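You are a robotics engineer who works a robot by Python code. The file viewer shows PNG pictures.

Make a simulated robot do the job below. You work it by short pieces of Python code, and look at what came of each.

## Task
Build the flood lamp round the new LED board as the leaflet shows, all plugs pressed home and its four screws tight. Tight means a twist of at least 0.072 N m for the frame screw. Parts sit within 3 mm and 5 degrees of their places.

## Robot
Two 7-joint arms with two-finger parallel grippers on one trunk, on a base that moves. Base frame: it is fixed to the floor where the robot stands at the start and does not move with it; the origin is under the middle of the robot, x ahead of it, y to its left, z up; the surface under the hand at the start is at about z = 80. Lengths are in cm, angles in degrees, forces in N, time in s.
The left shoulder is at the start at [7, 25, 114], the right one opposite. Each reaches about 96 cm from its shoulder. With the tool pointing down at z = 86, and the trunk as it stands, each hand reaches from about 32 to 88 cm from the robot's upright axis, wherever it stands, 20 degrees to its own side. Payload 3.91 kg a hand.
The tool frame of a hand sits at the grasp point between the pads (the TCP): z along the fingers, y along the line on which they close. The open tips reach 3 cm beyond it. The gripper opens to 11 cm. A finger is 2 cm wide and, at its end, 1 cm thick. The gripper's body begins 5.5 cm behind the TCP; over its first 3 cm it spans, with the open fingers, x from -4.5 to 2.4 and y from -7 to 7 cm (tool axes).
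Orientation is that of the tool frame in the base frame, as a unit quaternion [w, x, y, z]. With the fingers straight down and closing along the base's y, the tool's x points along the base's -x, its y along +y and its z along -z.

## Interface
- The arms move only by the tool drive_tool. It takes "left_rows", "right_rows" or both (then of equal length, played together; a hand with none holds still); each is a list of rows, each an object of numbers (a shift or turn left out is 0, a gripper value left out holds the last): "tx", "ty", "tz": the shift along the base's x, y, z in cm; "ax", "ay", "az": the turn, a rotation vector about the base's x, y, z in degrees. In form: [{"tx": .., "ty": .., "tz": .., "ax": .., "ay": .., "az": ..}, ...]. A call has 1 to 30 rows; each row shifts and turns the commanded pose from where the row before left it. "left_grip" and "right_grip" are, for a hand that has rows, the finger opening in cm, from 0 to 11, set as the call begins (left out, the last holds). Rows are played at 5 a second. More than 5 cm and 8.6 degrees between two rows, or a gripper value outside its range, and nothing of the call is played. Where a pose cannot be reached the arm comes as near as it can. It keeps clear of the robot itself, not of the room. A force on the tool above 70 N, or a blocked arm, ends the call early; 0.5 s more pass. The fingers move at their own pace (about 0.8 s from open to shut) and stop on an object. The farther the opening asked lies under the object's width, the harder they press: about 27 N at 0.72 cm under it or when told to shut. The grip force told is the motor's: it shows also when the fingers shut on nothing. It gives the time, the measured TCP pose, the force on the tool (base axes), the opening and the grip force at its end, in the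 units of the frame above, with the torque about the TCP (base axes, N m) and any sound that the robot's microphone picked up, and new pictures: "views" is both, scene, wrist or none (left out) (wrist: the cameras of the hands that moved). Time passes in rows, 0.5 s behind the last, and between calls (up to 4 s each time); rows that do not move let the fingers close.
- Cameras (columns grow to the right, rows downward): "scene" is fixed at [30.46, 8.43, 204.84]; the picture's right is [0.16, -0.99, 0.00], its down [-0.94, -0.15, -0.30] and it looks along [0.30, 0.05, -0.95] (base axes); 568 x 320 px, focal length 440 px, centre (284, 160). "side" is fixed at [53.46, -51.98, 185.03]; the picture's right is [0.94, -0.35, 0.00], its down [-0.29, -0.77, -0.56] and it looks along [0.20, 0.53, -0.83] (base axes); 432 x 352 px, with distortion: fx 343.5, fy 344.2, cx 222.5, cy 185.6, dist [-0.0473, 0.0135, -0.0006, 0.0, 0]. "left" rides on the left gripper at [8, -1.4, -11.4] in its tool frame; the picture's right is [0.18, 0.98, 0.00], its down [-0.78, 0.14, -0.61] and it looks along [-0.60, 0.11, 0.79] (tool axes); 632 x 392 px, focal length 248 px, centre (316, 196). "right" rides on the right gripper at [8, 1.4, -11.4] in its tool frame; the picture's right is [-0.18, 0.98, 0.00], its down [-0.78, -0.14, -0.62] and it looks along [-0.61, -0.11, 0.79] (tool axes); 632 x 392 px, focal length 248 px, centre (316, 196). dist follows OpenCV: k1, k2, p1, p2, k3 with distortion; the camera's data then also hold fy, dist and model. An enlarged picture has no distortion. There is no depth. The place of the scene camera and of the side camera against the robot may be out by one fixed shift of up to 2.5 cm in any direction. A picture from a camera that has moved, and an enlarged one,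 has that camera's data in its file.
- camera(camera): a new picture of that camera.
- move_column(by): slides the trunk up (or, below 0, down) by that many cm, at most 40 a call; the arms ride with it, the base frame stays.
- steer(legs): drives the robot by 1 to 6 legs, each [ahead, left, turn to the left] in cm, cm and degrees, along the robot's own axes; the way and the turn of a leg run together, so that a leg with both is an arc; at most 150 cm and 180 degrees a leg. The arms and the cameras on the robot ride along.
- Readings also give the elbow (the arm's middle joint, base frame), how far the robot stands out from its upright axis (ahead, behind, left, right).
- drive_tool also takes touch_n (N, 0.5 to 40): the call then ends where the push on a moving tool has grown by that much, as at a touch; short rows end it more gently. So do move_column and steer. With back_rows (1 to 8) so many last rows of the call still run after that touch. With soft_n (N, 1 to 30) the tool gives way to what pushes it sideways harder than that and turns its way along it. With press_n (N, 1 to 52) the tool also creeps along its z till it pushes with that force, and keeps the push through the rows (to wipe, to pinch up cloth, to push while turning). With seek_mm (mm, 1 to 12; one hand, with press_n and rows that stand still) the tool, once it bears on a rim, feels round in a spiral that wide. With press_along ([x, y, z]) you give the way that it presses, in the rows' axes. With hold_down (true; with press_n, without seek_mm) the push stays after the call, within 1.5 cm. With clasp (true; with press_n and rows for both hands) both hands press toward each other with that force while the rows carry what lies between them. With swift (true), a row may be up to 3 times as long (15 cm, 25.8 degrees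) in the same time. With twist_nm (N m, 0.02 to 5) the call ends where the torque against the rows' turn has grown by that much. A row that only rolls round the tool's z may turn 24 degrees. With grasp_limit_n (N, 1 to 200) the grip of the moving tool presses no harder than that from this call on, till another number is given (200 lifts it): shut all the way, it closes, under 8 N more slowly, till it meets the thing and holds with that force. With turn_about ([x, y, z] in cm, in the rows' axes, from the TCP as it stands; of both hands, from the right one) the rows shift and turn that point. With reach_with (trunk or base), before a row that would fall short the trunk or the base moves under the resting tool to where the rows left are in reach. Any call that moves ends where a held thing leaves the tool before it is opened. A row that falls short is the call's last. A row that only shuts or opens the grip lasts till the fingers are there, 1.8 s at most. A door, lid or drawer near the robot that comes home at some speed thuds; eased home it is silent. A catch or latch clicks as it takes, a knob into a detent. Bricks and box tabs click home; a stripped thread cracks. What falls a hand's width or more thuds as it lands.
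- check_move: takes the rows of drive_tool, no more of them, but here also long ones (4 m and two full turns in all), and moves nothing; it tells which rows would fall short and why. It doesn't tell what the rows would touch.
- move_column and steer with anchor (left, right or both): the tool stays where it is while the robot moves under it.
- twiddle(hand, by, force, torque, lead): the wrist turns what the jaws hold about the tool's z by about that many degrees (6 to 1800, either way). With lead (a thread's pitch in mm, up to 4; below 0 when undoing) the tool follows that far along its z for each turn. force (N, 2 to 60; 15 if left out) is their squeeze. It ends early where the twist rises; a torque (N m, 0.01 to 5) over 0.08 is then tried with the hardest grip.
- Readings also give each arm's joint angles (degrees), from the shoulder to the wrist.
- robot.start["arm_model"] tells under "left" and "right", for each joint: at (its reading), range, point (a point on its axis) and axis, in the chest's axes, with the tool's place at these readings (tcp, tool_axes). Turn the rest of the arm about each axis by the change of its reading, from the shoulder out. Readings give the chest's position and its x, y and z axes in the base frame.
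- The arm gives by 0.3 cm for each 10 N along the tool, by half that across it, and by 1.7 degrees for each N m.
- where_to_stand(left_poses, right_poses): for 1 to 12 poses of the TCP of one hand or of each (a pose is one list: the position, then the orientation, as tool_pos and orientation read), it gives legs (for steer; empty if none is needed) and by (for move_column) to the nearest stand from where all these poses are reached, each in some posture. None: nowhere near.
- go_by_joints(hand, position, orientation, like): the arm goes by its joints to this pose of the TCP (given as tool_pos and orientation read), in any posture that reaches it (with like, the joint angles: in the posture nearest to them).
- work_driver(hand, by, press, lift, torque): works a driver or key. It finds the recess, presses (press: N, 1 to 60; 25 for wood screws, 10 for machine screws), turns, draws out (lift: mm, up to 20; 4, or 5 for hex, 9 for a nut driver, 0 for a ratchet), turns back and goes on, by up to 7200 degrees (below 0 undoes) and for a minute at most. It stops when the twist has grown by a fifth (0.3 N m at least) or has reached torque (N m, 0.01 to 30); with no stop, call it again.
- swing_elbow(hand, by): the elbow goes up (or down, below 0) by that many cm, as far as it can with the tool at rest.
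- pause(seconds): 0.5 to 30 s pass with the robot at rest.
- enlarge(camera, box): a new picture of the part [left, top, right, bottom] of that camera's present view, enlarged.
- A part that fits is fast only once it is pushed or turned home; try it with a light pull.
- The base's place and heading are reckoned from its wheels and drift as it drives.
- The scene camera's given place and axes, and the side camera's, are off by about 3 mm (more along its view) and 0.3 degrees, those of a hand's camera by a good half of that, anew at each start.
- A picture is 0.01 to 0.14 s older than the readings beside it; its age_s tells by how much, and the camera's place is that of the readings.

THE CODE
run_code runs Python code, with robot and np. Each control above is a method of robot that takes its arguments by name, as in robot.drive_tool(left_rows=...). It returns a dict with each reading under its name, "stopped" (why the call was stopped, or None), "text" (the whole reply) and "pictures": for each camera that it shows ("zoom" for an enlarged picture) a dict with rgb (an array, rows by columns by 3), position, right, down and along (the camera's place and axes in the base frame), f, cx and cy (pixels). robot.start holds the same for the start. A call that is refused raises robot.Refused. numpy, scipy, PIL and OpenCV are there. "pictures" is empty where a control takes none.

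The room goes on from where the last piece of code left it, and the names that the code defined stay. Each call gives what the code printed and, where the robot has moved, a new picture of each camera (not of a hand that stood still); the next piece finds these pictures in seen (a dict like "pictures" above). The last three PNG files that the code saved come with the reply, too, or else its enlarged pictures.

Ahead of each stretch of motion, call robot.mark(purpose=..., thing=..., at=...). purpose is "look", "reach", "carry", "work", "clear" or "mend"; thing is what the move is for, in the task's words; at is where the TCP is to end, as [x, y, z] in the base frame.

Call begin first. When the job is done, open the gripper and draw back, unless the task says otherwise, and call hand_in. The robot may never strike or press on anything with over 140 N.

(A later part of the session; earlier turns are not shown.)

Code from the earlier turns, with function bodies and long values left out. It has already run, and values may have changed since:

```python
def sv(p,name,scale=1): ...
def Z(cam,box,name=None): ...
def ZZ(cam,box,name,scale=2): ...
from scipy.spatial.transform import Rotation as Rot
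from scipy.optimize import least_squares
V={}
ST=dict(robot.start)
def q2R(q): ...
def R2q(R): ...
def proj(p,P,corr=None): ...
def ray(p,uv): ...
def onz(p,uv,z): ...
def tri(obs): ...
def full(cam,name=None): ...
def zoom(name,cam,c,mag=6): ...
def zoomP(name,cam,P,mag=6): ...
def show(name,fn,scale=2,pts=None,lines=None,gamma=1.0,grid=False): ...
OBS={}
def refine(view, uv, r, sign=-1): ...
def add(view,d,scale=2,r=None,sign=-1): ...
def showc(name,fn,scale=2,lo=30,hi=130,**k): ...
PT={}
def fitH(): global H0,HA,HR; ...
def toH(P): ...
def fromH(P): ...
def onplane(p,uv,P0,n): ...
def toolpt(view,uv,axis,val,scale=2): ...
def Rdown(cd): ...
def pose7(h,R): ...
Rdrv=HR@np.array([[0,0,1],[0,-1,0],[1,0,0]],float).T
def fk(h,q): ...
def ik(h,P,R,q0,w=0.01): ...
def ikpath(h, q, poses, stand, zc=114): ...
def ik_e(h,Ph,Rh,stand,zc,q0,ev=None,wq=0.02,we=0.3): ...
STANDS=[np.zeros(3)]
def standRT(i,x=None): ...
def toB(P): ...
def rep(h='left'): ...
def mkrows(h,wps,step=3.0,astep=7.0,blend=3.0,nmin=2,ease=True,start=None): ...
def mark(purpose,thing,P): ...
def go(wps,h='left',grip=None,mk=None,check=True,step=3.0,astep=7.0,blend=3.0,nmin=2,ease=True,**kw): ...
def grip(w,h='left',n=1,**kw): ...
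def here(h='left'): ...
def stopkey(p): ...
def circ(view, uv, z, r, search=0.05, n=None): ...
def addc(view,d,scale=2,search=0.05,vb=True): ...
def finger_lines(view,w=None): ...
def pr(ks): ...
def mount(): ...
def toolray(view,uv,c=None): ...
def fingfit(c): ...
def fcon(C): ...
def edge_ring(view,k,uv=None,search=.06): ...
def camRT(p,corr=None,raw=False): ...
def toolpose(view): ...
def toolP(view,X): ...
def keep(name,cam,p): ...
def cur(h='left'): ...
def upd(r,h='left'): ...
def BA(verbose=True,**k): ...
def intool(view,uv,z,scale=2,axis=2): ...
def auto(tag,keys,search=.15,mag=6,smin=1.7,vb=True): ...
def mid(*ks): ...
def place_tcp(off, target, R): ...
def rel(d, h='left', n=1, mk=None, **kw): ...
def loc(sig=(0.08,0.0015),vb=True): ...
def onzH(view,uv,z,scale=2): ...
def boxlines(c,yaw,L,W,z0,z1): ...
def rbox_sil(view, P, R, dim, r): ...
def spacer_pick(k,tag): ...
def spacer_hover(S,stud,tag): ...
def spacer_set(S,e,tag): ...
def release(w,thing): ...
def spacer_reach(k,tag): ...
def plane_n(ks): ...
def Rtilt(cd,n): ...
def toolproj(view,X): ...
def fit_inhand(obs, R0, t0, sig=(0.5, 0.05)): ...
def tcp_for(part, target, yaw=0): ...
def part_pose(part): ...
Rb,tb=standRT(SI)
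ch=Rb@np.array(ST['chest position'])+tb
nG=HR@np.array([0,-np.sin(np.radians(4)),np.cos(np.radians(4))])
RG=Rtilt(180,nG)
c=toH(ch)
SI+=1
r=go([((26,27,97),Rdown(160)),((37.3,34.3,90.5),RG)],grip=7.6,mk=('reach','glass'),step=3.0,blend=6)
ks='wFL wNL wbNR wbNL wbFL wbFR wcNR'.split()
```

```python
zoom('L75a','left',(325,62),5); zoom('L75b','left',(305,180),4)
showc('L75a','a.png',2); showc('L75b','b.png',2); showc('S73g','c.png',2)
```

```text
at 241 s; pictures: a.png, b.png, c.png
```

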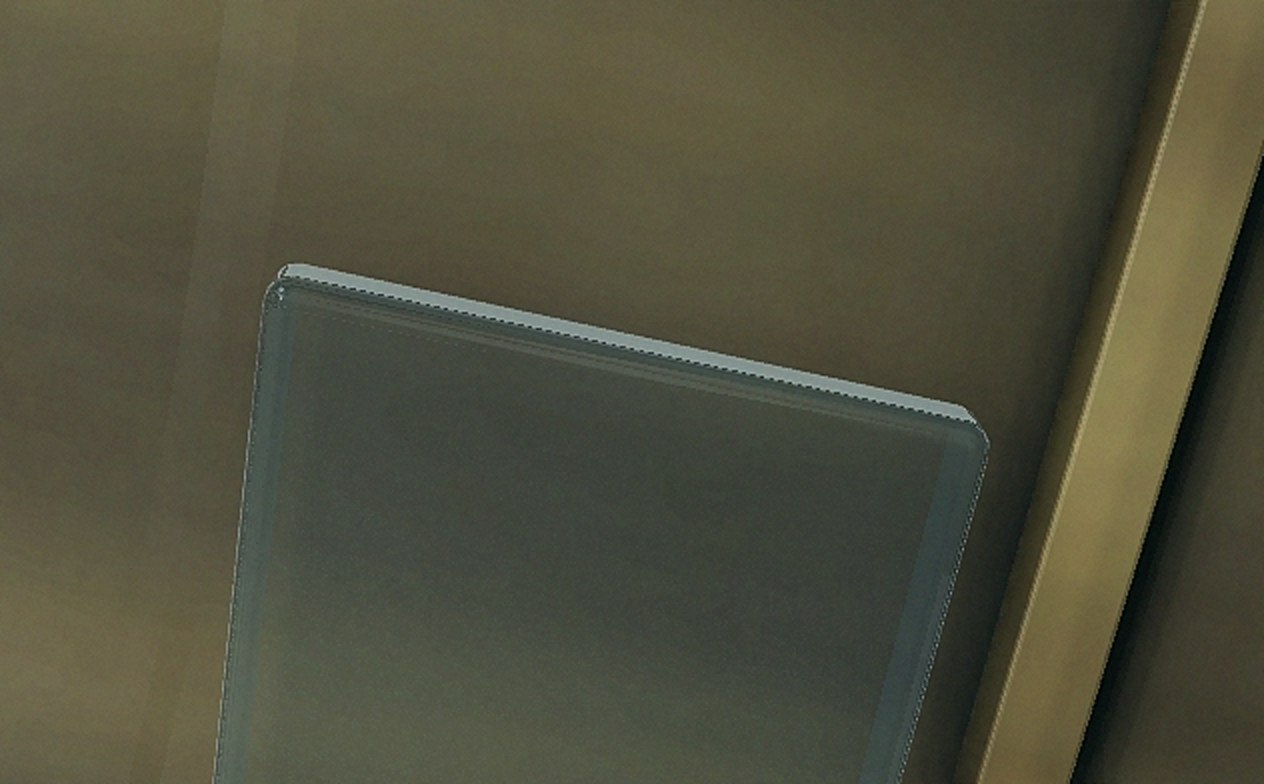

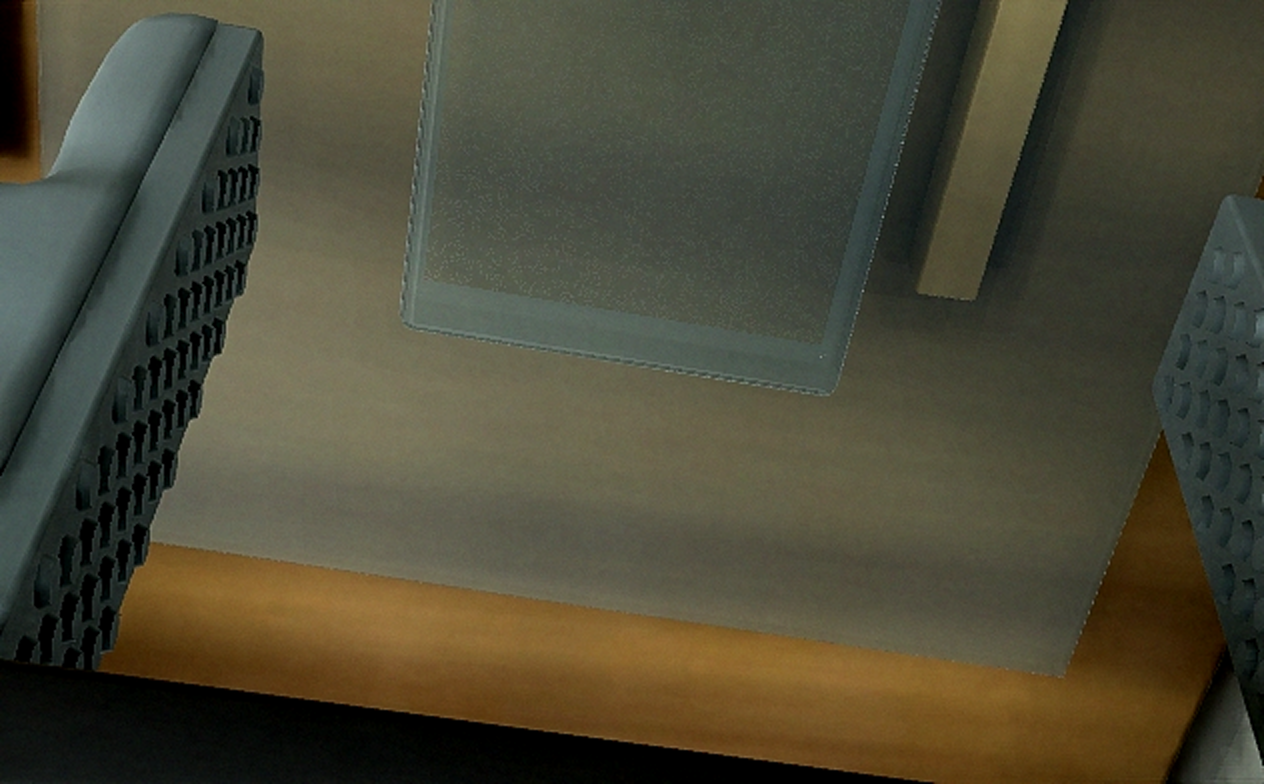

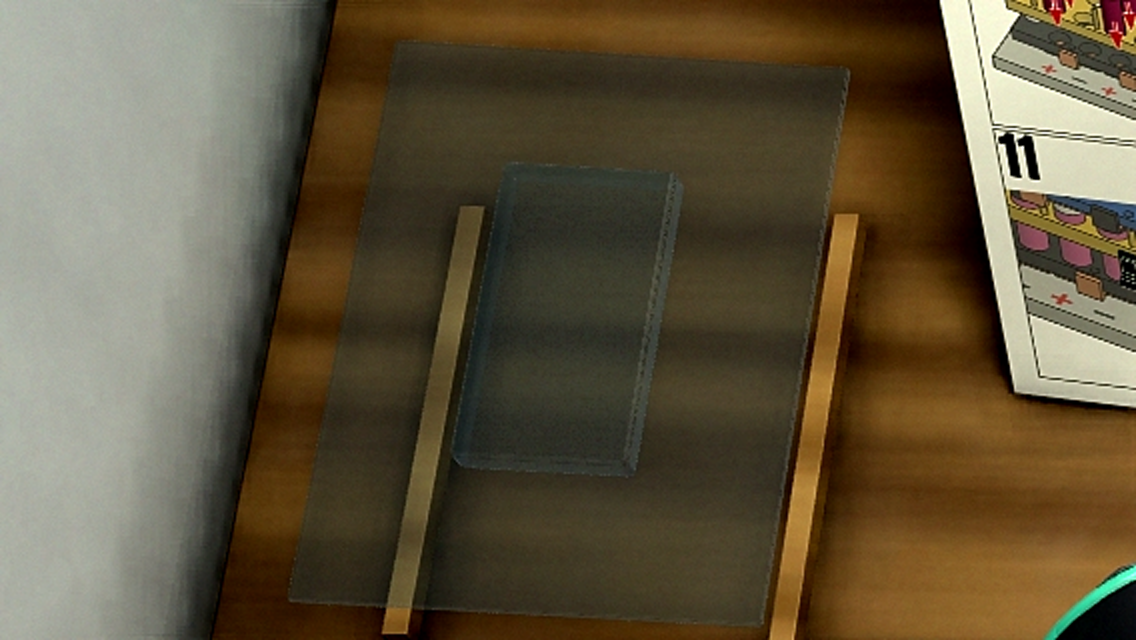

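```python
zoom('L75c','left',(225,140),4)
ob=[('L75b','gFL',(1064,676),2),('S73g','gFL',(397,42),2),('D73g','gFL',(719,231),2.5),
    ('S73g','gNL',(289,600),2),('D73g','gNL',(174,411),2.5),('S73g','gFR',(848,68),2),('S73g','gNR',(763,623),2),
    ('L75b','bFL',(837,397),2),('S73g','bFL',(505,163),2),('D73g','bFL',(655,332),2.5),
    ('L75b','bFR',(400,326),2),('S73g','bFR',(674,171),2),('D73g','bFR',(723,430),2.5),
    ('L75a','bNR',(265,276),2),('S73g','bNR',(626,462),2),('D73g','bNR',(434,529),2.5),
    ('L75a','bNL',(993,428),2),('S73g','bNL',(451,455),2),('D73g','bNL',(364,434),2.5),
    ('L75b','cFL',(824,344),2),('L75b','cFR',(424,279),2),('L75a','cNR',(283,260),2),('L75a','cNL',(967,405),2),('S73g','cNR',(635,477),2),('S73g','cFR',(684,183),2),('D73g','cNR',(433,548),2.5),('D73g','cFR',(722,450),2.5)]
def gpt(k,x):
    a,b,c,d,h=x[6:11]; su=1 if k[1]=='F' else -1; sv=1 if k[2]=='L' else -1
    m={'g':(su*a,sv*b,0),'b':(su*c,sv*d,h),'c':(su*c,sv*d,0)}[k[0]]
    return fromH(x[:3]+Rot.from_rotvec(x[3:6]).apply(m))
st0=STANDS[SI].copy()
def f(x):
    STANDS[SI]=st0+x[11:14]
    r=[(proj(V[v],gpt(k,x))-np.array(uv)/s)*np.linalg.norm(gpt(k,x)-camRT(V[v])[1])/V[v]['f']/0.04 for v,k,uv,s in ob]
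    for v,k,uv in [(v,k,uv) for k in OBS for v,uv in OBS[k].items() if v.startswith('L74')]:
        r.append((proj(V[v],PT[k]+HR@np.array([.06,0,0]))-uv)*np.linalg.norm(PT[k]-camRT(V[v])[1])/V[v]['f']/0.15)
    return np.concatenate(r+[x[11:14]/np.array([.5,.5,.01])])
s=least_squares(f,np.array([37.8,35,80.7,.07,0,0,9.9,7.1,5.1,2.7,.9,0,0,0]),loss='soft_l1'); x=s.x; rr=f(x)
print(x[:3].round(2),np.degrees(x[3:6]).round(2),x[6:11].round(2),x[11:13].round(2),np.degrees(x[13]).round(2))
for o,e in zip(ob,rr[:2*len(ob)].reshape(-1,2)): print(o[:2],(e*.04).round(2),end='; ')
GX=x.copy(); rep()
Lg=[[gpt(k+c,x) for c in('FL','FR','NR','NL','FL')] for k in 'gbc']
show('L75f','a.png',2,lines=Lg,gamma=.8); showc('L75c','b.png',2)
```

```text
[37.75 34.88 80.72] [ 3.42 -0.37 -0.12] [9.87 7.17 5.12 2.62 0.96] [0.12 0.11] 0.05
('L75b', 'gFL') [ 0.02 -0.02]; ('S73g', 'gFL') [-0.02 -0.05]; ('D73g', 'gFL') [-0.03  0.02]; ('S73g', 'gNL') [0.01 0.01]; ('D73g', 'gNL') [ 0.01 -0.01]; ('S73g', 'gFR') [ 0.02 -0.13]; ('S73g', 'gNR') [-0.06 -0.02]; ('L75b', 'bFL') [-0.07 -0.04]; ('S73g', 'bFL') [ 0.01 -0.01]; ('D73g', 'bFL') [-0.17  0.01]; ('L75b', 'bFR') [0.01 0.02]; ('S73g', 'bFR') [-0.01  0.01]; ('D73g', 'bFR') [-0.02  0.01]; ('L75a', 'bNR') [ 0.06 -0.  ]; ('S73g', 'bNR') [-0.05  0.03]; ('D73g', 'bNR') [-0.03  0.  ]; ('L75a', 'bNL') [-0.04  0.  ]; ('S73g', 'bNL') [ 0.05 -0.02]; ('D73g', 'bNL') [-0.   -0.21]; ('L75b', 'cFL') [0.04 0.09]; ('L75b', 'cFR') [-0.17  0.09]; ('L75a', 'cNR') [-0.   -0.03]; ('L75a', 'cNL') [ 0.02 -0.01]; ('S73g', 'cNR') [ 0.01 -0.01]; ('S73g', 'cFR') [-0.    0.14]; ('D73g', 'cNR') [0.07 0.16]; ('D73g', 'cFR') [0.04 0.14]; t=240.5 left H [37.633 34.605 90.442] cd -179.86 lean(u,v) [-0.03  3.9 ] w 7.61 gf 0.0 F [ 0.2 -0.1 -0.2] M [-0.02  0.01  0.  ] 
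   q [75.3, 58.6, -66.1, 43.7, 72.7, -91.5, -8.8] elbow [  1.  26. 109.] stopped: None
at 241 s; pictures: a.png, b.png
```

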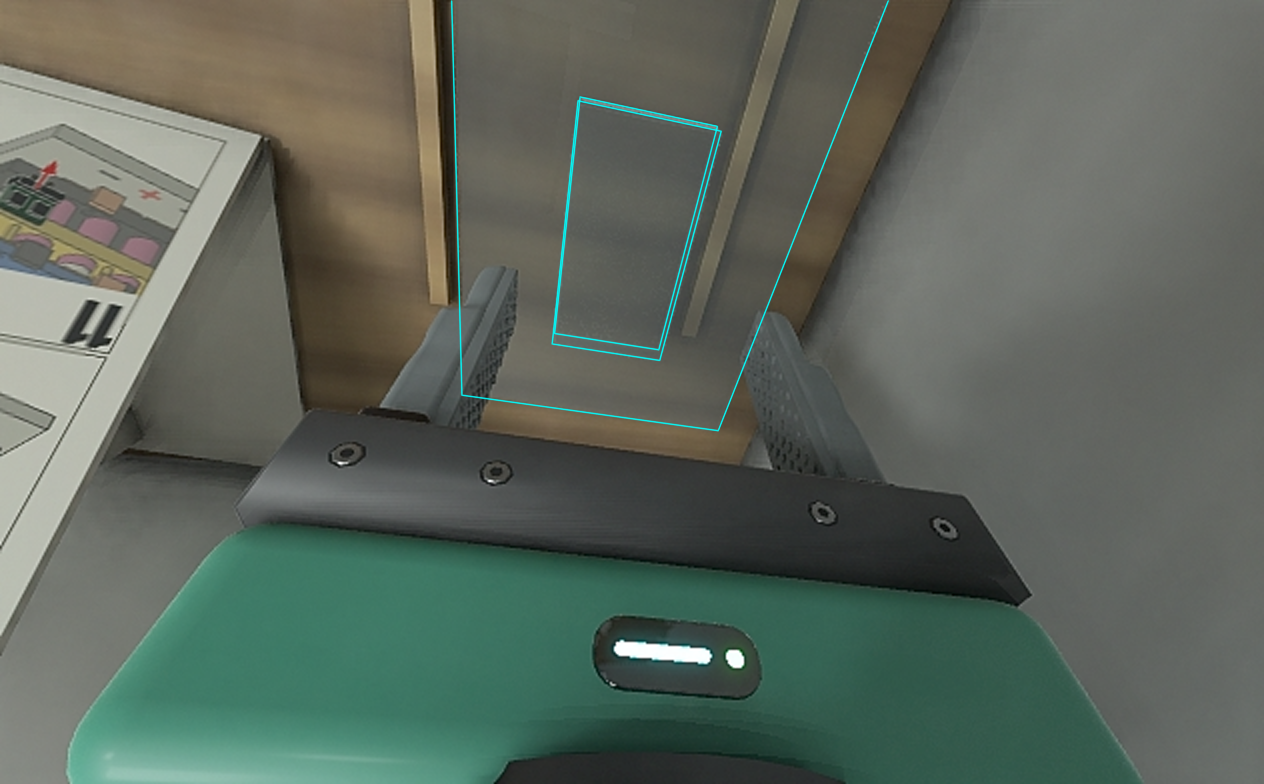

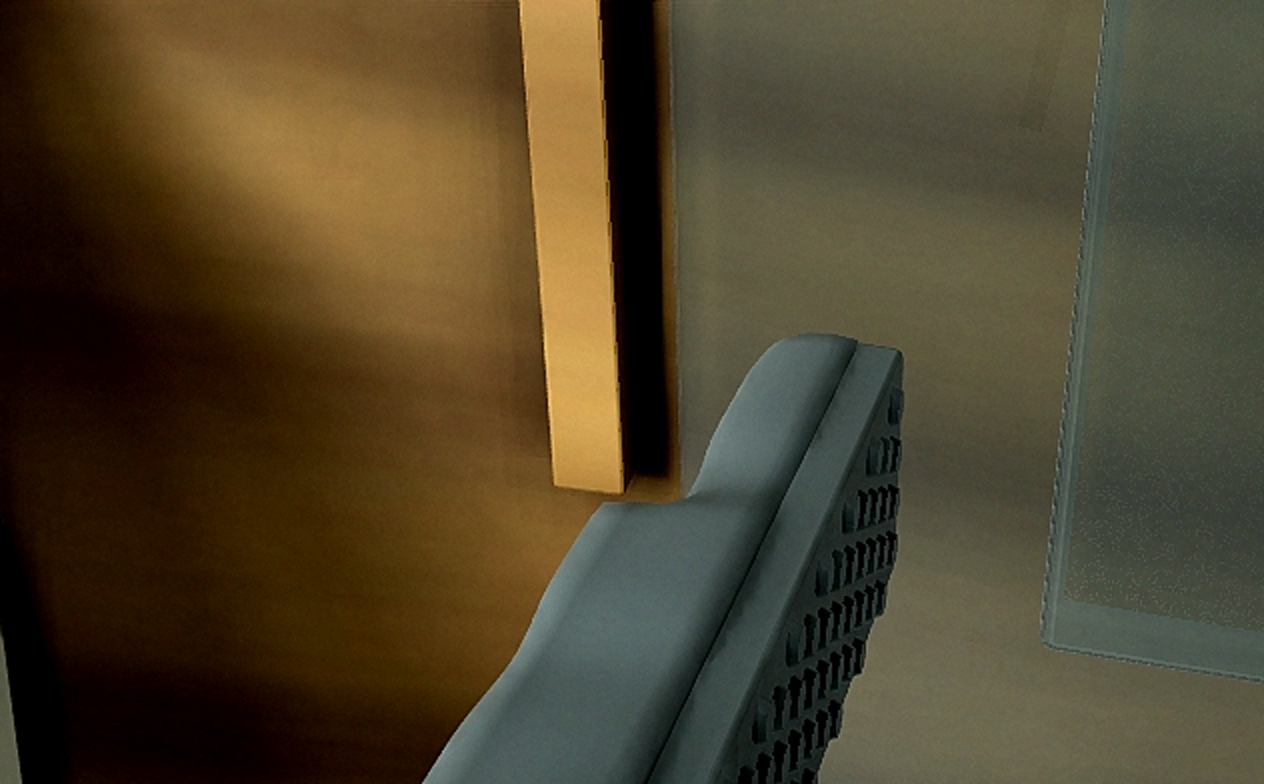

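```python
nG=HR@np.array([0,-np.sin(np.radians(3.8)),np.cos(np.radians(3.8))]); RG=Rtilt(179.95,nG)
r=go([((37.75,34.6,85.5),RG),((37.75,34.68,83.88),RG)],mk=('reach','glass'),step=1.2,blend=.5,touch_n=4)
full('left','L76f'); show('L76f','a.png',2,lines=Lg,gamma=.8)
```

```text
t=243.6 left H [37.748 34.734 83.767] cd -179.94 lean(u,v) [0.01 4.01] w 7.61 gf 0.0 F [ 0.2 -0.  -0.2] M [-0.02 -0.04  0.03] 
   q [71.0, 56.5, -68.7, 39.6, 75.4, -84.5, -10.1] elbow [  1.  25. 106.] stopped: None
at 244 s; pictures: scene, left, side, a.png
```

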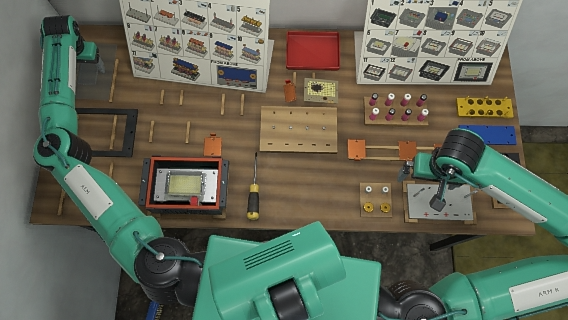

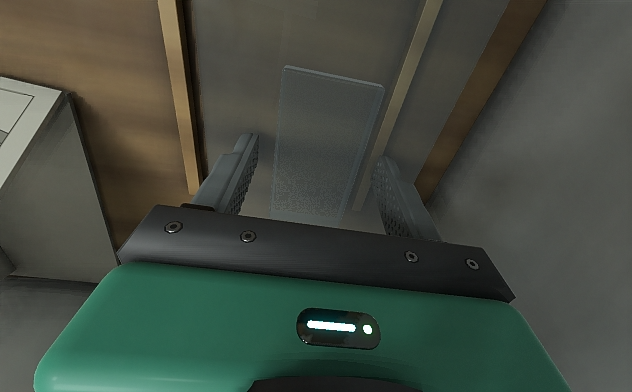

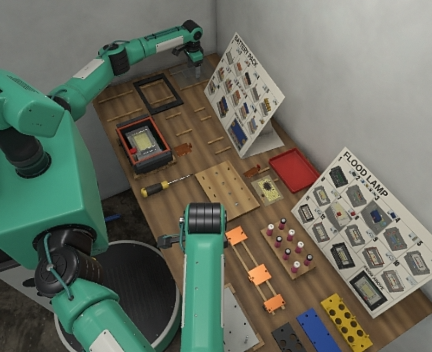

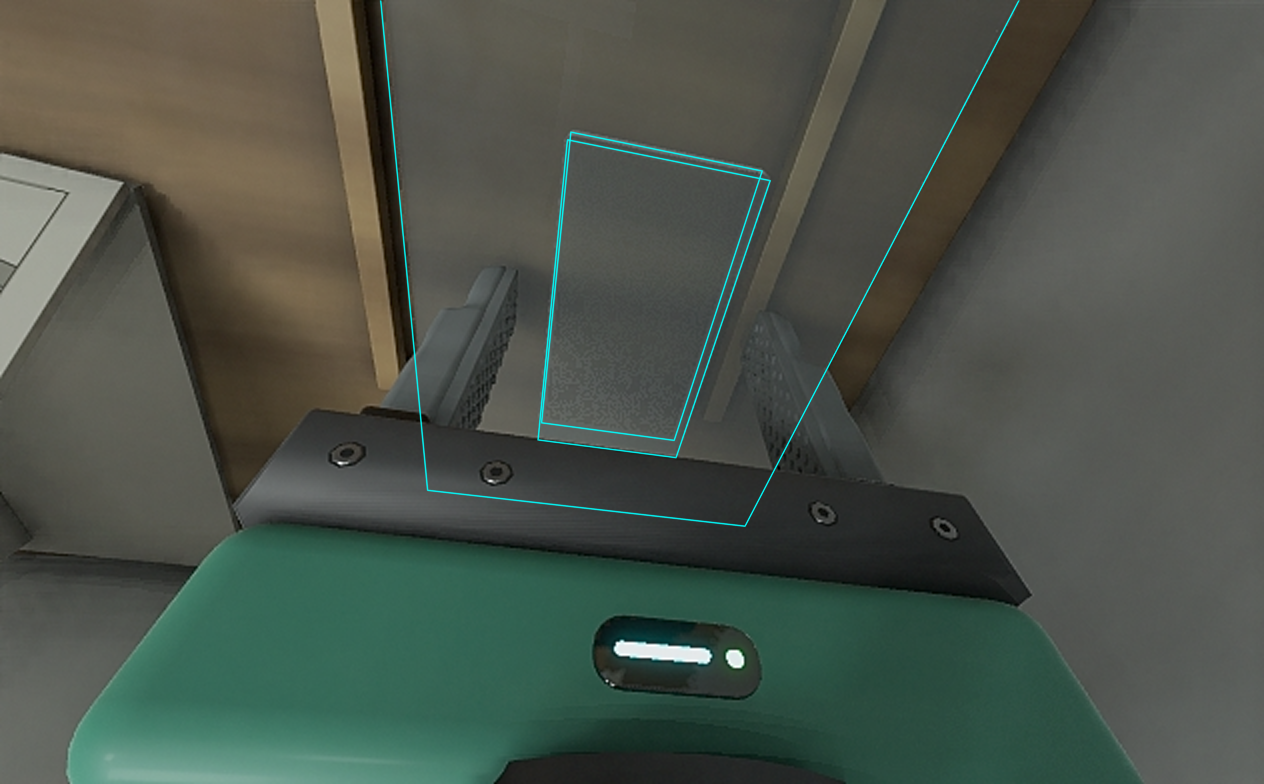

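```python
mark('reach','glass',cur()[0]); grip(4.0)
r=go([((37.6,34.6,85.5),RG),((36.5,34.2,88.5),Rdown(180))],mk=('carry','glass'),step=1.2,blend=.8)
full('left','L77f'); show('L77f','a.png',2,gamma=.8)
zoomP('D77','side',fromH((37,34,86)),6); show('D77','b.png',2.5,gamma=.8)
zoomP('S77','scene',fromH((37,34,86)),5); show('S77','c.png',2,gamma=.8)
```

```text
extra: {'left_mean force': [0.3, 0.1, 0.32], 'right_mean force': [-0.22, 0.18, 0.06]}
t=244.1 left H [37.773 34.693 83.738] cd -179.93 lean(u,v) [-0.07  4.  ] w 5.34 gf 27.3 F [ 0.8 -0.7  1.1] M [ 0.02 -0.07 -0.01] 
   q [71.0, 56.4, -68.7, 39.4, 75.4, -84.5, -10.2] elbow [  1.  24. 106.] stopped: None
t=246.0 left H [36.43  34.187 88.646] cd 179.84 lean(u,v) [-0.02  0.2 ] w 5.34 gf 27.3 F [-0.4  0.1 -0.4] M [-0.02  0.02  0.01] 
   q [72.9, 60.6, -66.1, 45.8, 77.6, -90.4, -8.9] elbow [ -0.  27. 108.] stopped: None
at 246 s; pictures: scene, left, side, a.png, b.png, c.png
```

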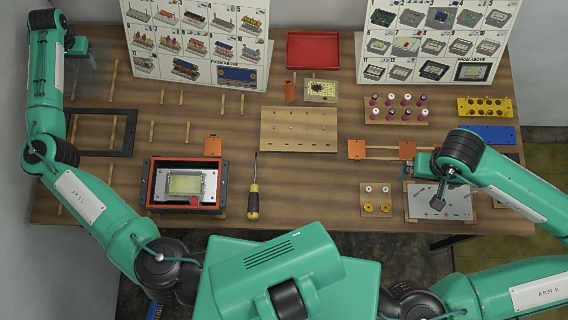

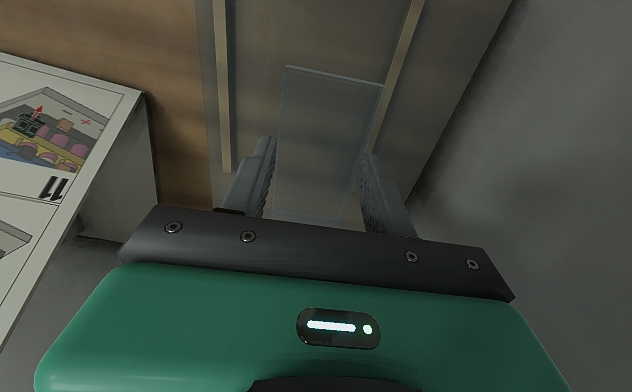

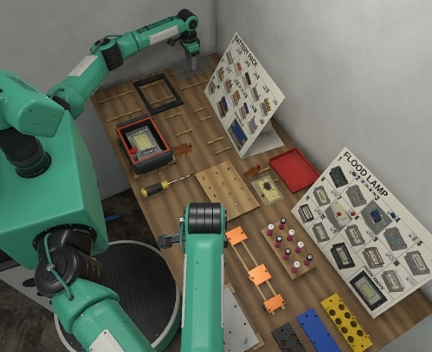

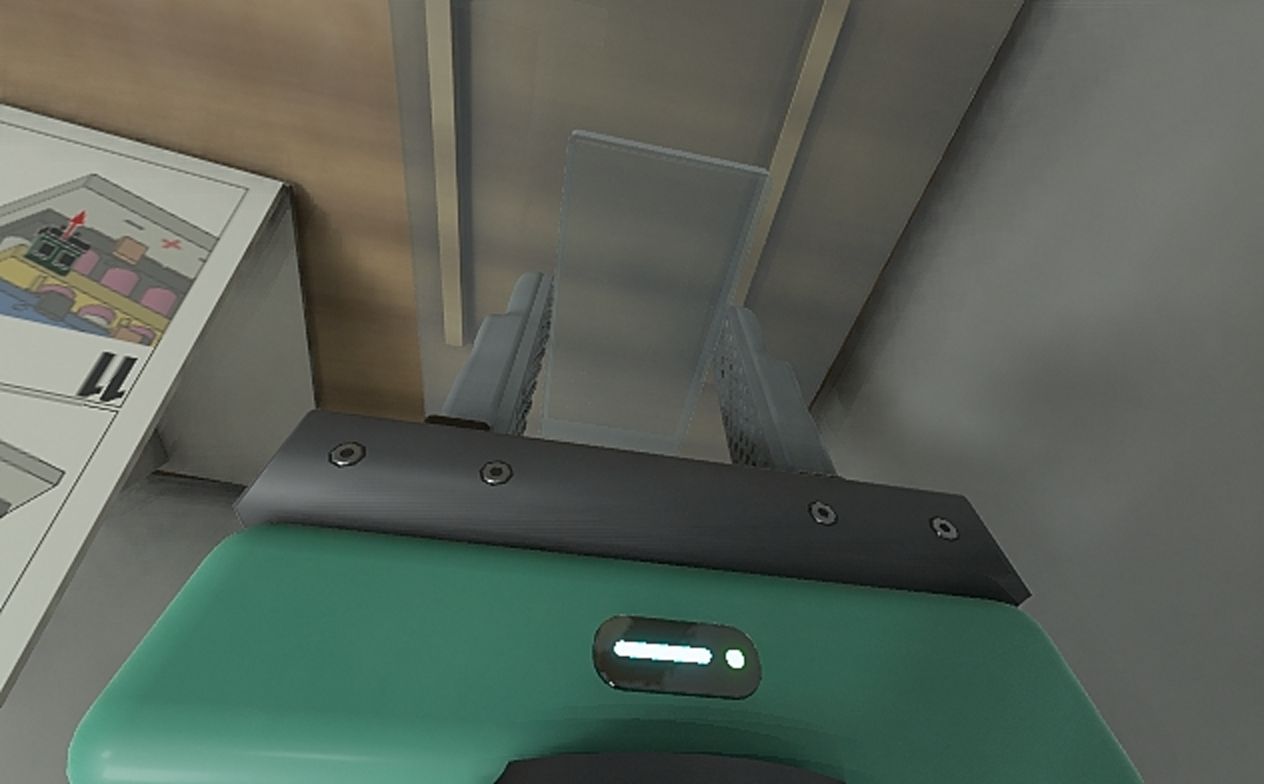

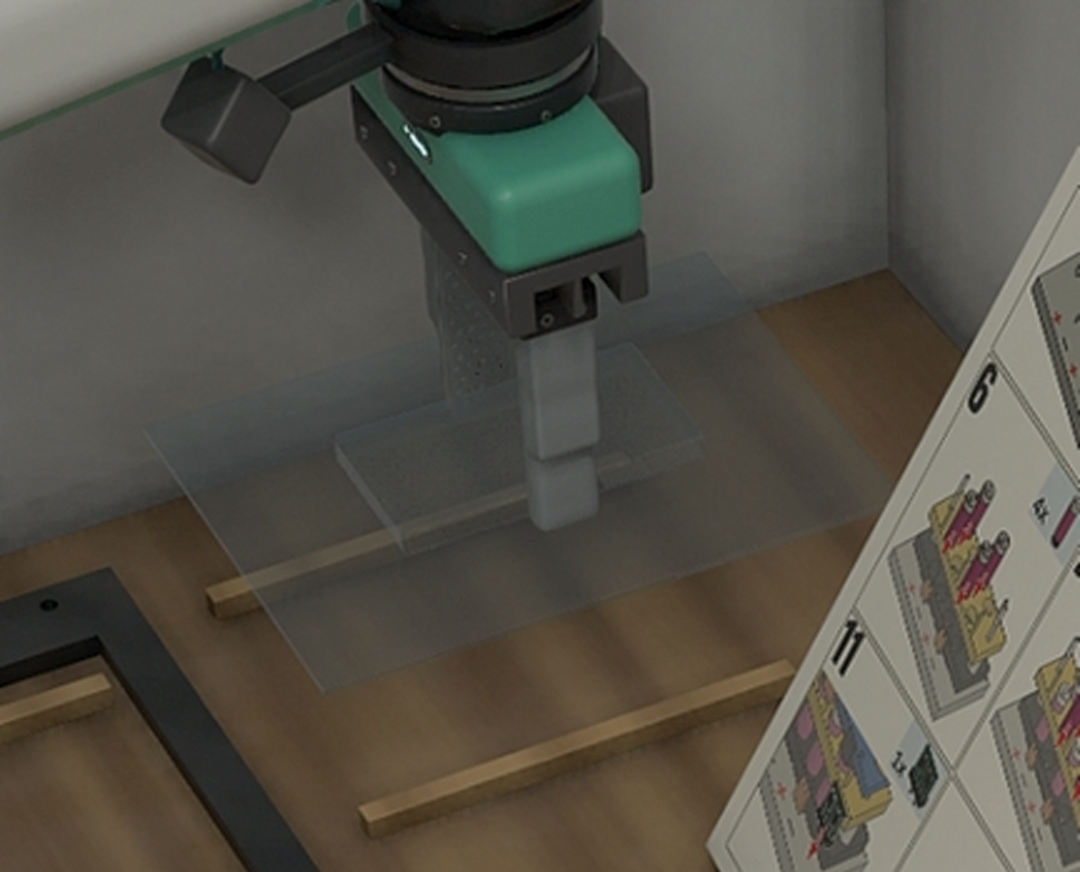

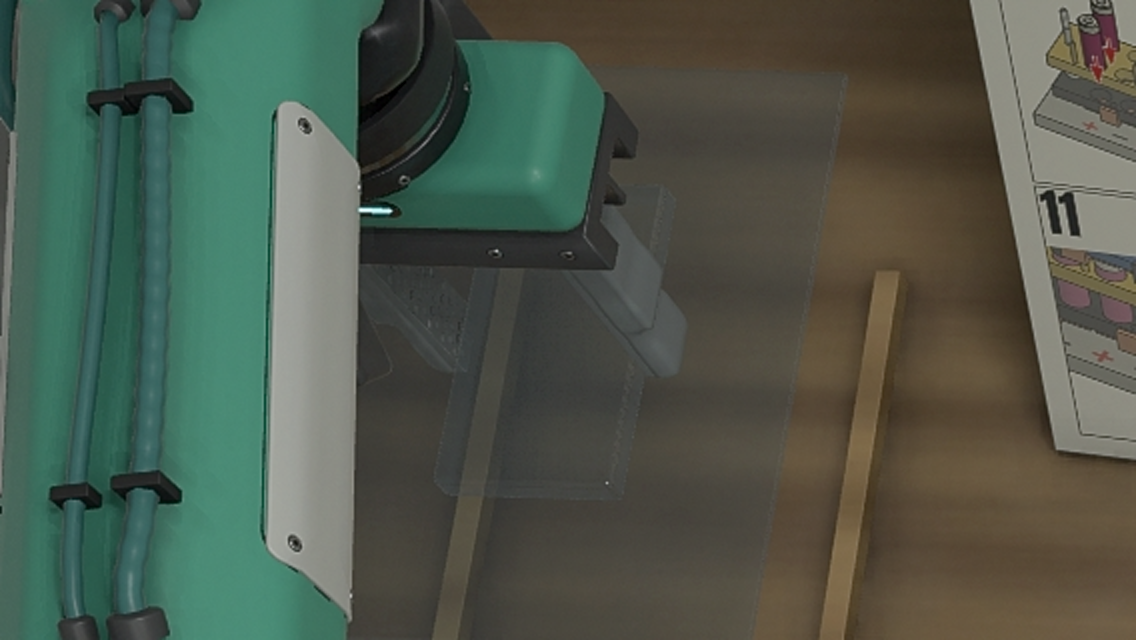

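```python
print(HR.T@Rdrv)
def Rpitch(a,cd=0): # a=0 tool z along +u (x up) ; a=90 straight down, camera far
    return HR@Rot.from_euler('y',a,degrees=True).as_matrix()@HR.T@Rdrv
zc=113.44
for st in [(-47,-30,-7.8),(-52,-30,-7.8),(-55,-30,-7.8),(-58,-30,-7.8),(-55,-33,-7.8)]:
    print('stand',st); q=np.array([70,70,-71,117,84,-93,-36.])
    for nm,P,R in [('glass',(0,0,91),Rdown(90)),('frN',(10.2,30,83.1),Rdown(90)),('frF',(24,30,83.1),Rdown(90)),('frP',(-6.9,0,91),Rdown(90)),('sc4',(19,-39,85),Rdown(90)),('sNL',(-5.2,10.9,92),Rdown(90)),('sNR',(-5.2,-10.9,92),Rdown(90)),
        ('d0',(-5,-15,97),Rpitch(90)),('d1',(-8,-19,92),Rpitch(60)),('d2',(-10,-19,87),Rpitch(30)),('d3',(-13,-19,81.7),Rpitch(0)),('d4',(-5.8,-19,81.7),Rpitch(0)),('d5',(-5.8,-19,95),Rpitch(30)),('d6',(-5.2,-10.9,108),Rpitch(90)),('d7',(-5.2,10.9,108),Rpitch(90))]:
        q,e,el=ik_e('left',P,R,st,zc,q); print('  ',nm,q.round(0),round(e,2),el.round(0))
```

```text
[[ 0.    -0.001  1.   ]
 [ 0.    -1.    -0.001]
 [ 1.     0.     0.   ]]
stand (-47, -30, -7.8)
   glass [ 68.  76. -72. 128.  84. -90. -32.] 0.0 [-21.  30. 110.]
   frN [ 61.  83. -75.  82.  89. -76. -83.] 0.01 [-26.  32. 111.]
   frF [ 71.  61. -76.  48.  85. -82. -95.] 0.01 [-12.  25. 107.]
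   frP [ 70.  83. -76. 138.  84. -88. -27.] 0.43 [-25.  32. 112.]
   sc4 [ 77.  11. -84.  69.  77. -89. -24.] 0.01 [  2.  -6. 105.]
   sNL [ 79.  97. -84. 130.  88. -85. -49.] 0.01 [-34.  34. 114.]
   sNR [ 81.  63. -85. 137.  85. -91.  -9.] 0.01 [-13.  25. 111.]
   d0 [ 86.  55. -80. 135.  93. -96. -92.] 0.01 [ -8.  22. 112.]
   d1 [ 85.  38. -96. 138.  57. -98. -72.] 6.84 [ -2.  12. 111.]
   d2 [  96.    4. -141.  138.   31. -109.  -22.] 7.65 [  3. -10. 116.]
   d3 [ 110.  -17. -141.  138.   53. -109.   -2.] 17.46 [ -3. -24. 125.]
   d4 [ 113.  -17. -141.  138.   52. -109.   -3.] 16.29 [ -4. -24. 127.]
   d5 [ 118.    2. -141.  138.   43.  -92.  -22.] 9.32 [ -1. -11. 131.]
   d6 [ 129.   60. -109.  132.  115.  -89. -103.] 0.01 [-15.  25. 127.]
   d7 [  93.   93.  -69.  126.  105. -109. -136.] 0.13 [-32.  33. 114.]
stand (-52, -30, -7.8)
   glass [ 69.  71. -71. 119.  84. -92. -36.] 0.0 [-23.  29. 109.]
   frN [ 63.  76. -73.  72.  87. -80. -86.] 0.01 [-26.  30. 109.]
   frF [  76.   47.  -75.   24.   83.  -83. -106.] 0.04 [-11.  18. 107.]
   frP [ 72.  78. -77. 131.  84. -89. -30.] 0.02 [-27.  31. 111.]
   sc4 [ 78.   6. -84.  56.  78. -88. -33.] 0.02 [ -3.  -9. 106.]
   sNL [ 79.  90. -83. 122.  88. -86. -50.] 0.01 [-35.  33. 113.]
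   sNR [ 81.  60. -84. 128.  85. -91. -15.] 0.01 [-16.  24. 110.]
   d0 [ 86.  53. -81. 127.  91. -96. -99.] 0.01 [-13.  21. 112.]
   d1 [ 81.  44. -91. 138.  53. -96. -79.] 3.04 [ -9.  16. 109.]
   d2 [  50.   39.  -96.  138.  -14. -109.  -84.] 4.84 [-14.  14.  93.]
   d3 [  36.   41. -107.  131.  -64. -109.  -83.] 0.01 [-21.  16.  88.]
   d4 [  41.   43. -102.  126.  -55. -101.  -79.] 0.0 [-19.  17.  90.]
   d5 [  37.   32.  -59.  138.   -9. -109. -114.] 5.97 [-18.  10.  86.]
   d6 [  90.   57.  -67.  124.  104. -109. -102.] 0.02 [-14.  23. 114.]
   d7 [  95.   87.  -73.  119.  101. -109. -138.] 0.02 [-32.  33. 115.]
stand (-55, -30, -7.8)
   glass [ 70.  68. -71. 114.  83. -93. -38.] 0.0 [-24.  28. 108.]
   frN [ 65.  71. -72.  65.  85. -81. -89.] 0.01 [-26.  29. 108.]
   frF [  78.   39.  -75.    8.   81.  -81. -114.] 1.49 [-10.  13. 108.]
   frP [ 73.  76. -78. 126.  85. -89. -33.] 0.02 [-28.  30. 111.]
   sc4 [ 79.   3. -84.  46.  79. -87. -39.] 0.03 [ -6. -12. 106.]
   sNL [ 79.  86. -83. 118.  88. -87. -51.] 0.01 [-35.  33. 113.]
   sNR [ 81.  59. -84. 123.  85. -91. -18.] 0.01 [-19.  24. 110.]
   d0 [  86.   52.  -81.  122.   91.  -96. -103.] 0.01 [-15.  20. 112.]
   d1 [ 79.  47. -89. 138.  51. -95. -83.] 0.63 [-13.  18. 108.]
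   d2 [  71.   39. -112.  138.   -1. -106.  -69.] 3.1 [-12.  13. 102.]
   d3 [  43.   41. -110.  129.  -58. -109.  -79.] 0.01 [-21.  15.  90.]
   d4 [  48.   42. -105.  124.  -49. -101.  -75.] 0.0 [-19.  16.  92.]
   d5 [  62.   42.  -82.  138.    8. -105.  -91.] 3.69 [-14.  15.  99.]
   d6 [  90.   55.  -68.  120.  102. -109. -106.] 0.01 [-17.  22. 115.]
   d7 [  94.   83.  -73.  114.   99. -109. -140.] 0.01 [-33.  32. 115.]
stand (-58, -30, -7.8)
   glass [ 71.  65. -72. 108.  83. -93. -41.] 0.0 [-26.  27. 108.]
   frN [ 67.  66. -72.  57.  84. -83. -92.] 0.01 [-26.  27. 107.]
   frF [  79.   38.  -74.    8.   80.  -79. -113.] 3.79 [-13.  12. 108.]
   frP [ 73.  73. -77. 121.  85. -90. -35.] 0.02 [-30.  29. 110.]
   sc4 [ 80.  -3. -83.  32.  79. -86. -48.] 0.04 [-10. -16. 107.]
   sNL [ 79.  83. -82. 112.  88. -88. -52.] 0.01 [-36.  32. 112.]
   sNR [ 81.  57. -83. 118.  85. -92. -22.] 0.0 [-21.  23. 110.]
   d0 [  86.   51.  -81.  117.   90.  -96. -107.] 0.01 [-17.  20. 112.]
   d1 [ 78.  48. -87. 135.  50. -93. -87.] 0.01 [-17.  18. 108.]
   d2 [  69.   43. -106.  138.   -1. -101.  -74.] 1.13 [-17.  16. 102.]
   d3 [  50.   40. -114.  127.  -51. -109.  -75.] 0.01 [-21.  15.  93.]
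   d4 [  54.   42. -110.  121.  -44. -100.  -71.] 0.0 [-20.  15.  95.]
   d5 [ 70.  46. -89. 138.  12. -99. -86.] 1.28 [-17.  17. 104.]
   d6 [  91.   54.  -69.  114.  100. -109. -110.] 0.01 [-19.  21. 115.]
   d7 [  93.   79.  -73.  109.   98. -109. -141.] 0.01 [-34.  31. 115.]
stand (-55, -33, -7.8)
   glass [ 69.  72. -71. 113.  84. -92. -42.] 0.0 [-26.  26. 109.]
   frN [ 65.  71. -72.  60.  86. -81. -94.] 0.01 [-26.  26. 108.]
   frF [  78.   41.  -75.    8.   81.  -80. -115.] 2.73 [-11.  11. 108.]
   frP [ 73.  80. -78. 125.  85. -88. -37.] 0.02 [-31.  28. 111.]
   sc4 [ 79.   7. -84.  51.  79. -87. -39.] 0.02 [ -6. -11. 106.]
   sNL [ 79.  89. -83. 115.  88. -87. -56.] 0.01 [-37.  30. 113.]
   sNR [ 81.  63. -84. 124.  86. -91. -22.] 0.01 [-21.  23. 111.]
   d0 [  86.   57.  -81.  123.   91.  -96. -107.] 0.01 [-17.  20. 112.]
   d1 [ 79.  52. -88. 138.  51. -92. -87.] 1.65 [-16.  17. 109.]
   d2 [  69.   45. -112.  138.   -5. -101.  -71.] 4.31 [-14.  14. 102.]
   d3 [  46.   45. -114.  131.  -57. -109.  -75.] 0.01 [-21.  15.  92.]
   d4 [  51.   46. -110.  125.  -49. -100.  -71.] 0.0 [-19.  15.  95.]
   d5 [ 70.  48. -90. 138.  11. -98. -86.] 4.95 [-15.  15. 104.]
   d6 [  90.   60.  -68.  120.  102. -109. -110.] 0.01 [-19.  21. 115.]
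   d7 [  96.   86.  -76.  112.   99. -109. -145.] 0.02 [-35.  29. 115.]
at 246 s; pictures: none, as the robot has not moved
```

```python
mark('carry','glass',cur()[0]+HR@np.array([-22.5,-3,0]))
r=robot.steer(legs=[[-21.9,-6.1,0]])
STANDS.append(STANDS[-1].copy()); SI+=1
upd(r); print(ST['robot x, y, heading'])
full('left','L78f'); ks='frhNR frhFR frhMR frhNL frhFL frhML'.split()
auto('L78',ks,search=.4)
show('L78f','a.png',2,pts=[PT[k] for k in ks],gamma=.8)
```

```text
t=248.3 left H [14.476 31.045 88.545] cd 179.68 lean(u,v) [-0.13  0.19] w 5.34 gf 26.8 F [-0.2 -0.6 -2.2] M [0.03 0.01 0.01] 
   q [72.9, 60.5, -66.1, 45.7, 77.6, -90.4, -8.9] elbow [-23.  23. 108.] stopped: None
[3.07, 1.02, -0.1]
frhNR 0.39,-0.19 r0.29 s3.7; frhFR 0.37,-0.26 r0.29 s3.0; frhMR 0.38,-0.25 r0.37 s3.2; frhNL(X) 0.00,0.07 r0.27 s0.5; frhFL(X) 0.30,-0.35 r0.27 s0.4; frhML(X) 0.40,-0.11 r0.37 s0.4
at 248 s; pictures: scene, right, left, side, a.png
```

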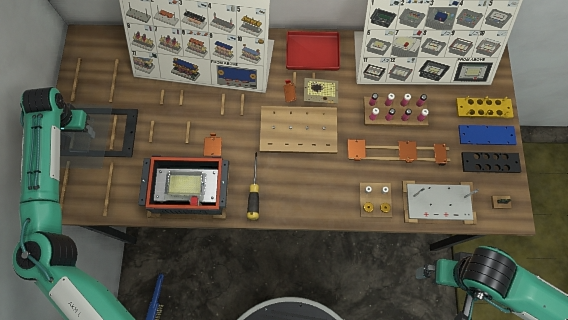

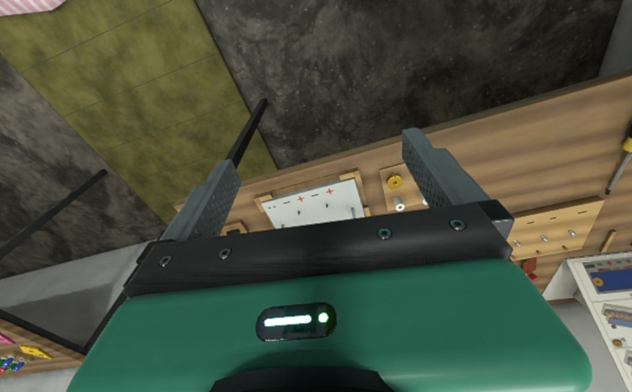

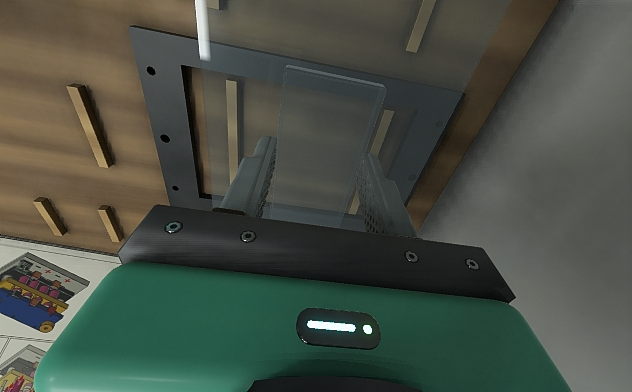

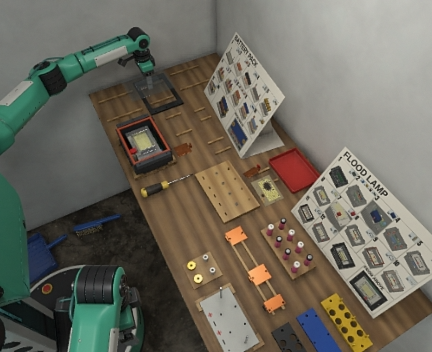

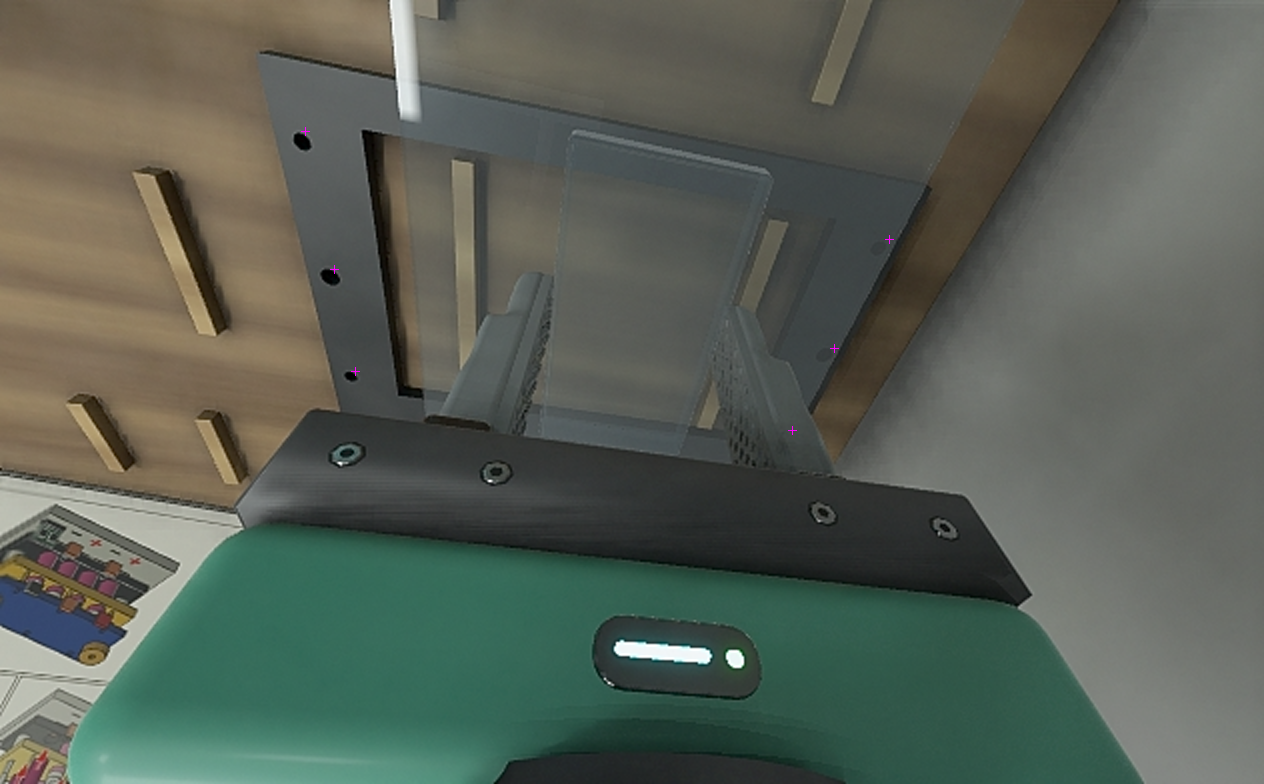

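```python
STANDS[SI][:2]+=(HR@np.array([-0.38,0.24,0]))[:2]
r=go([((10,24,95),Rdown(155)),((1.5,3,95.5),Rdown(93)),((0.1,0,94.5),Rdown(90.1)),((0.1,0,92.2),Rdown(90.1))],mk=('carry','glass'),step=2.6,astep=6.5,blend=[5,2,1.2,1])
full('left','L79f'); zoomP('S79','scene',fromH((0,0,88)),4); zoomP('D79','side',fromH((0,0,88)),5)
show('S79','a.png',2,gamma=.7); show('D79','b.png',2.5,gamma=.7); show('L79f','c.png',2,gamma=.8)
```

```text
t=252.5 left H [-0.097 -0.011 92.319] cd 89.93 lean(u,v) [-0.04  0.01] w 5.34 gf 26.5 F [ 0.5  0.5 -1.6] M [ 0.01 -0.08 -0.01] 
   q [69.0, 66.6, -67.2, 109.4, 83.3, -95.8, -41.4] elbow [-26.  26. 108.] stopped: None
at 252 s; pictures: scene, left, side, a.png, b.png, c.png
```

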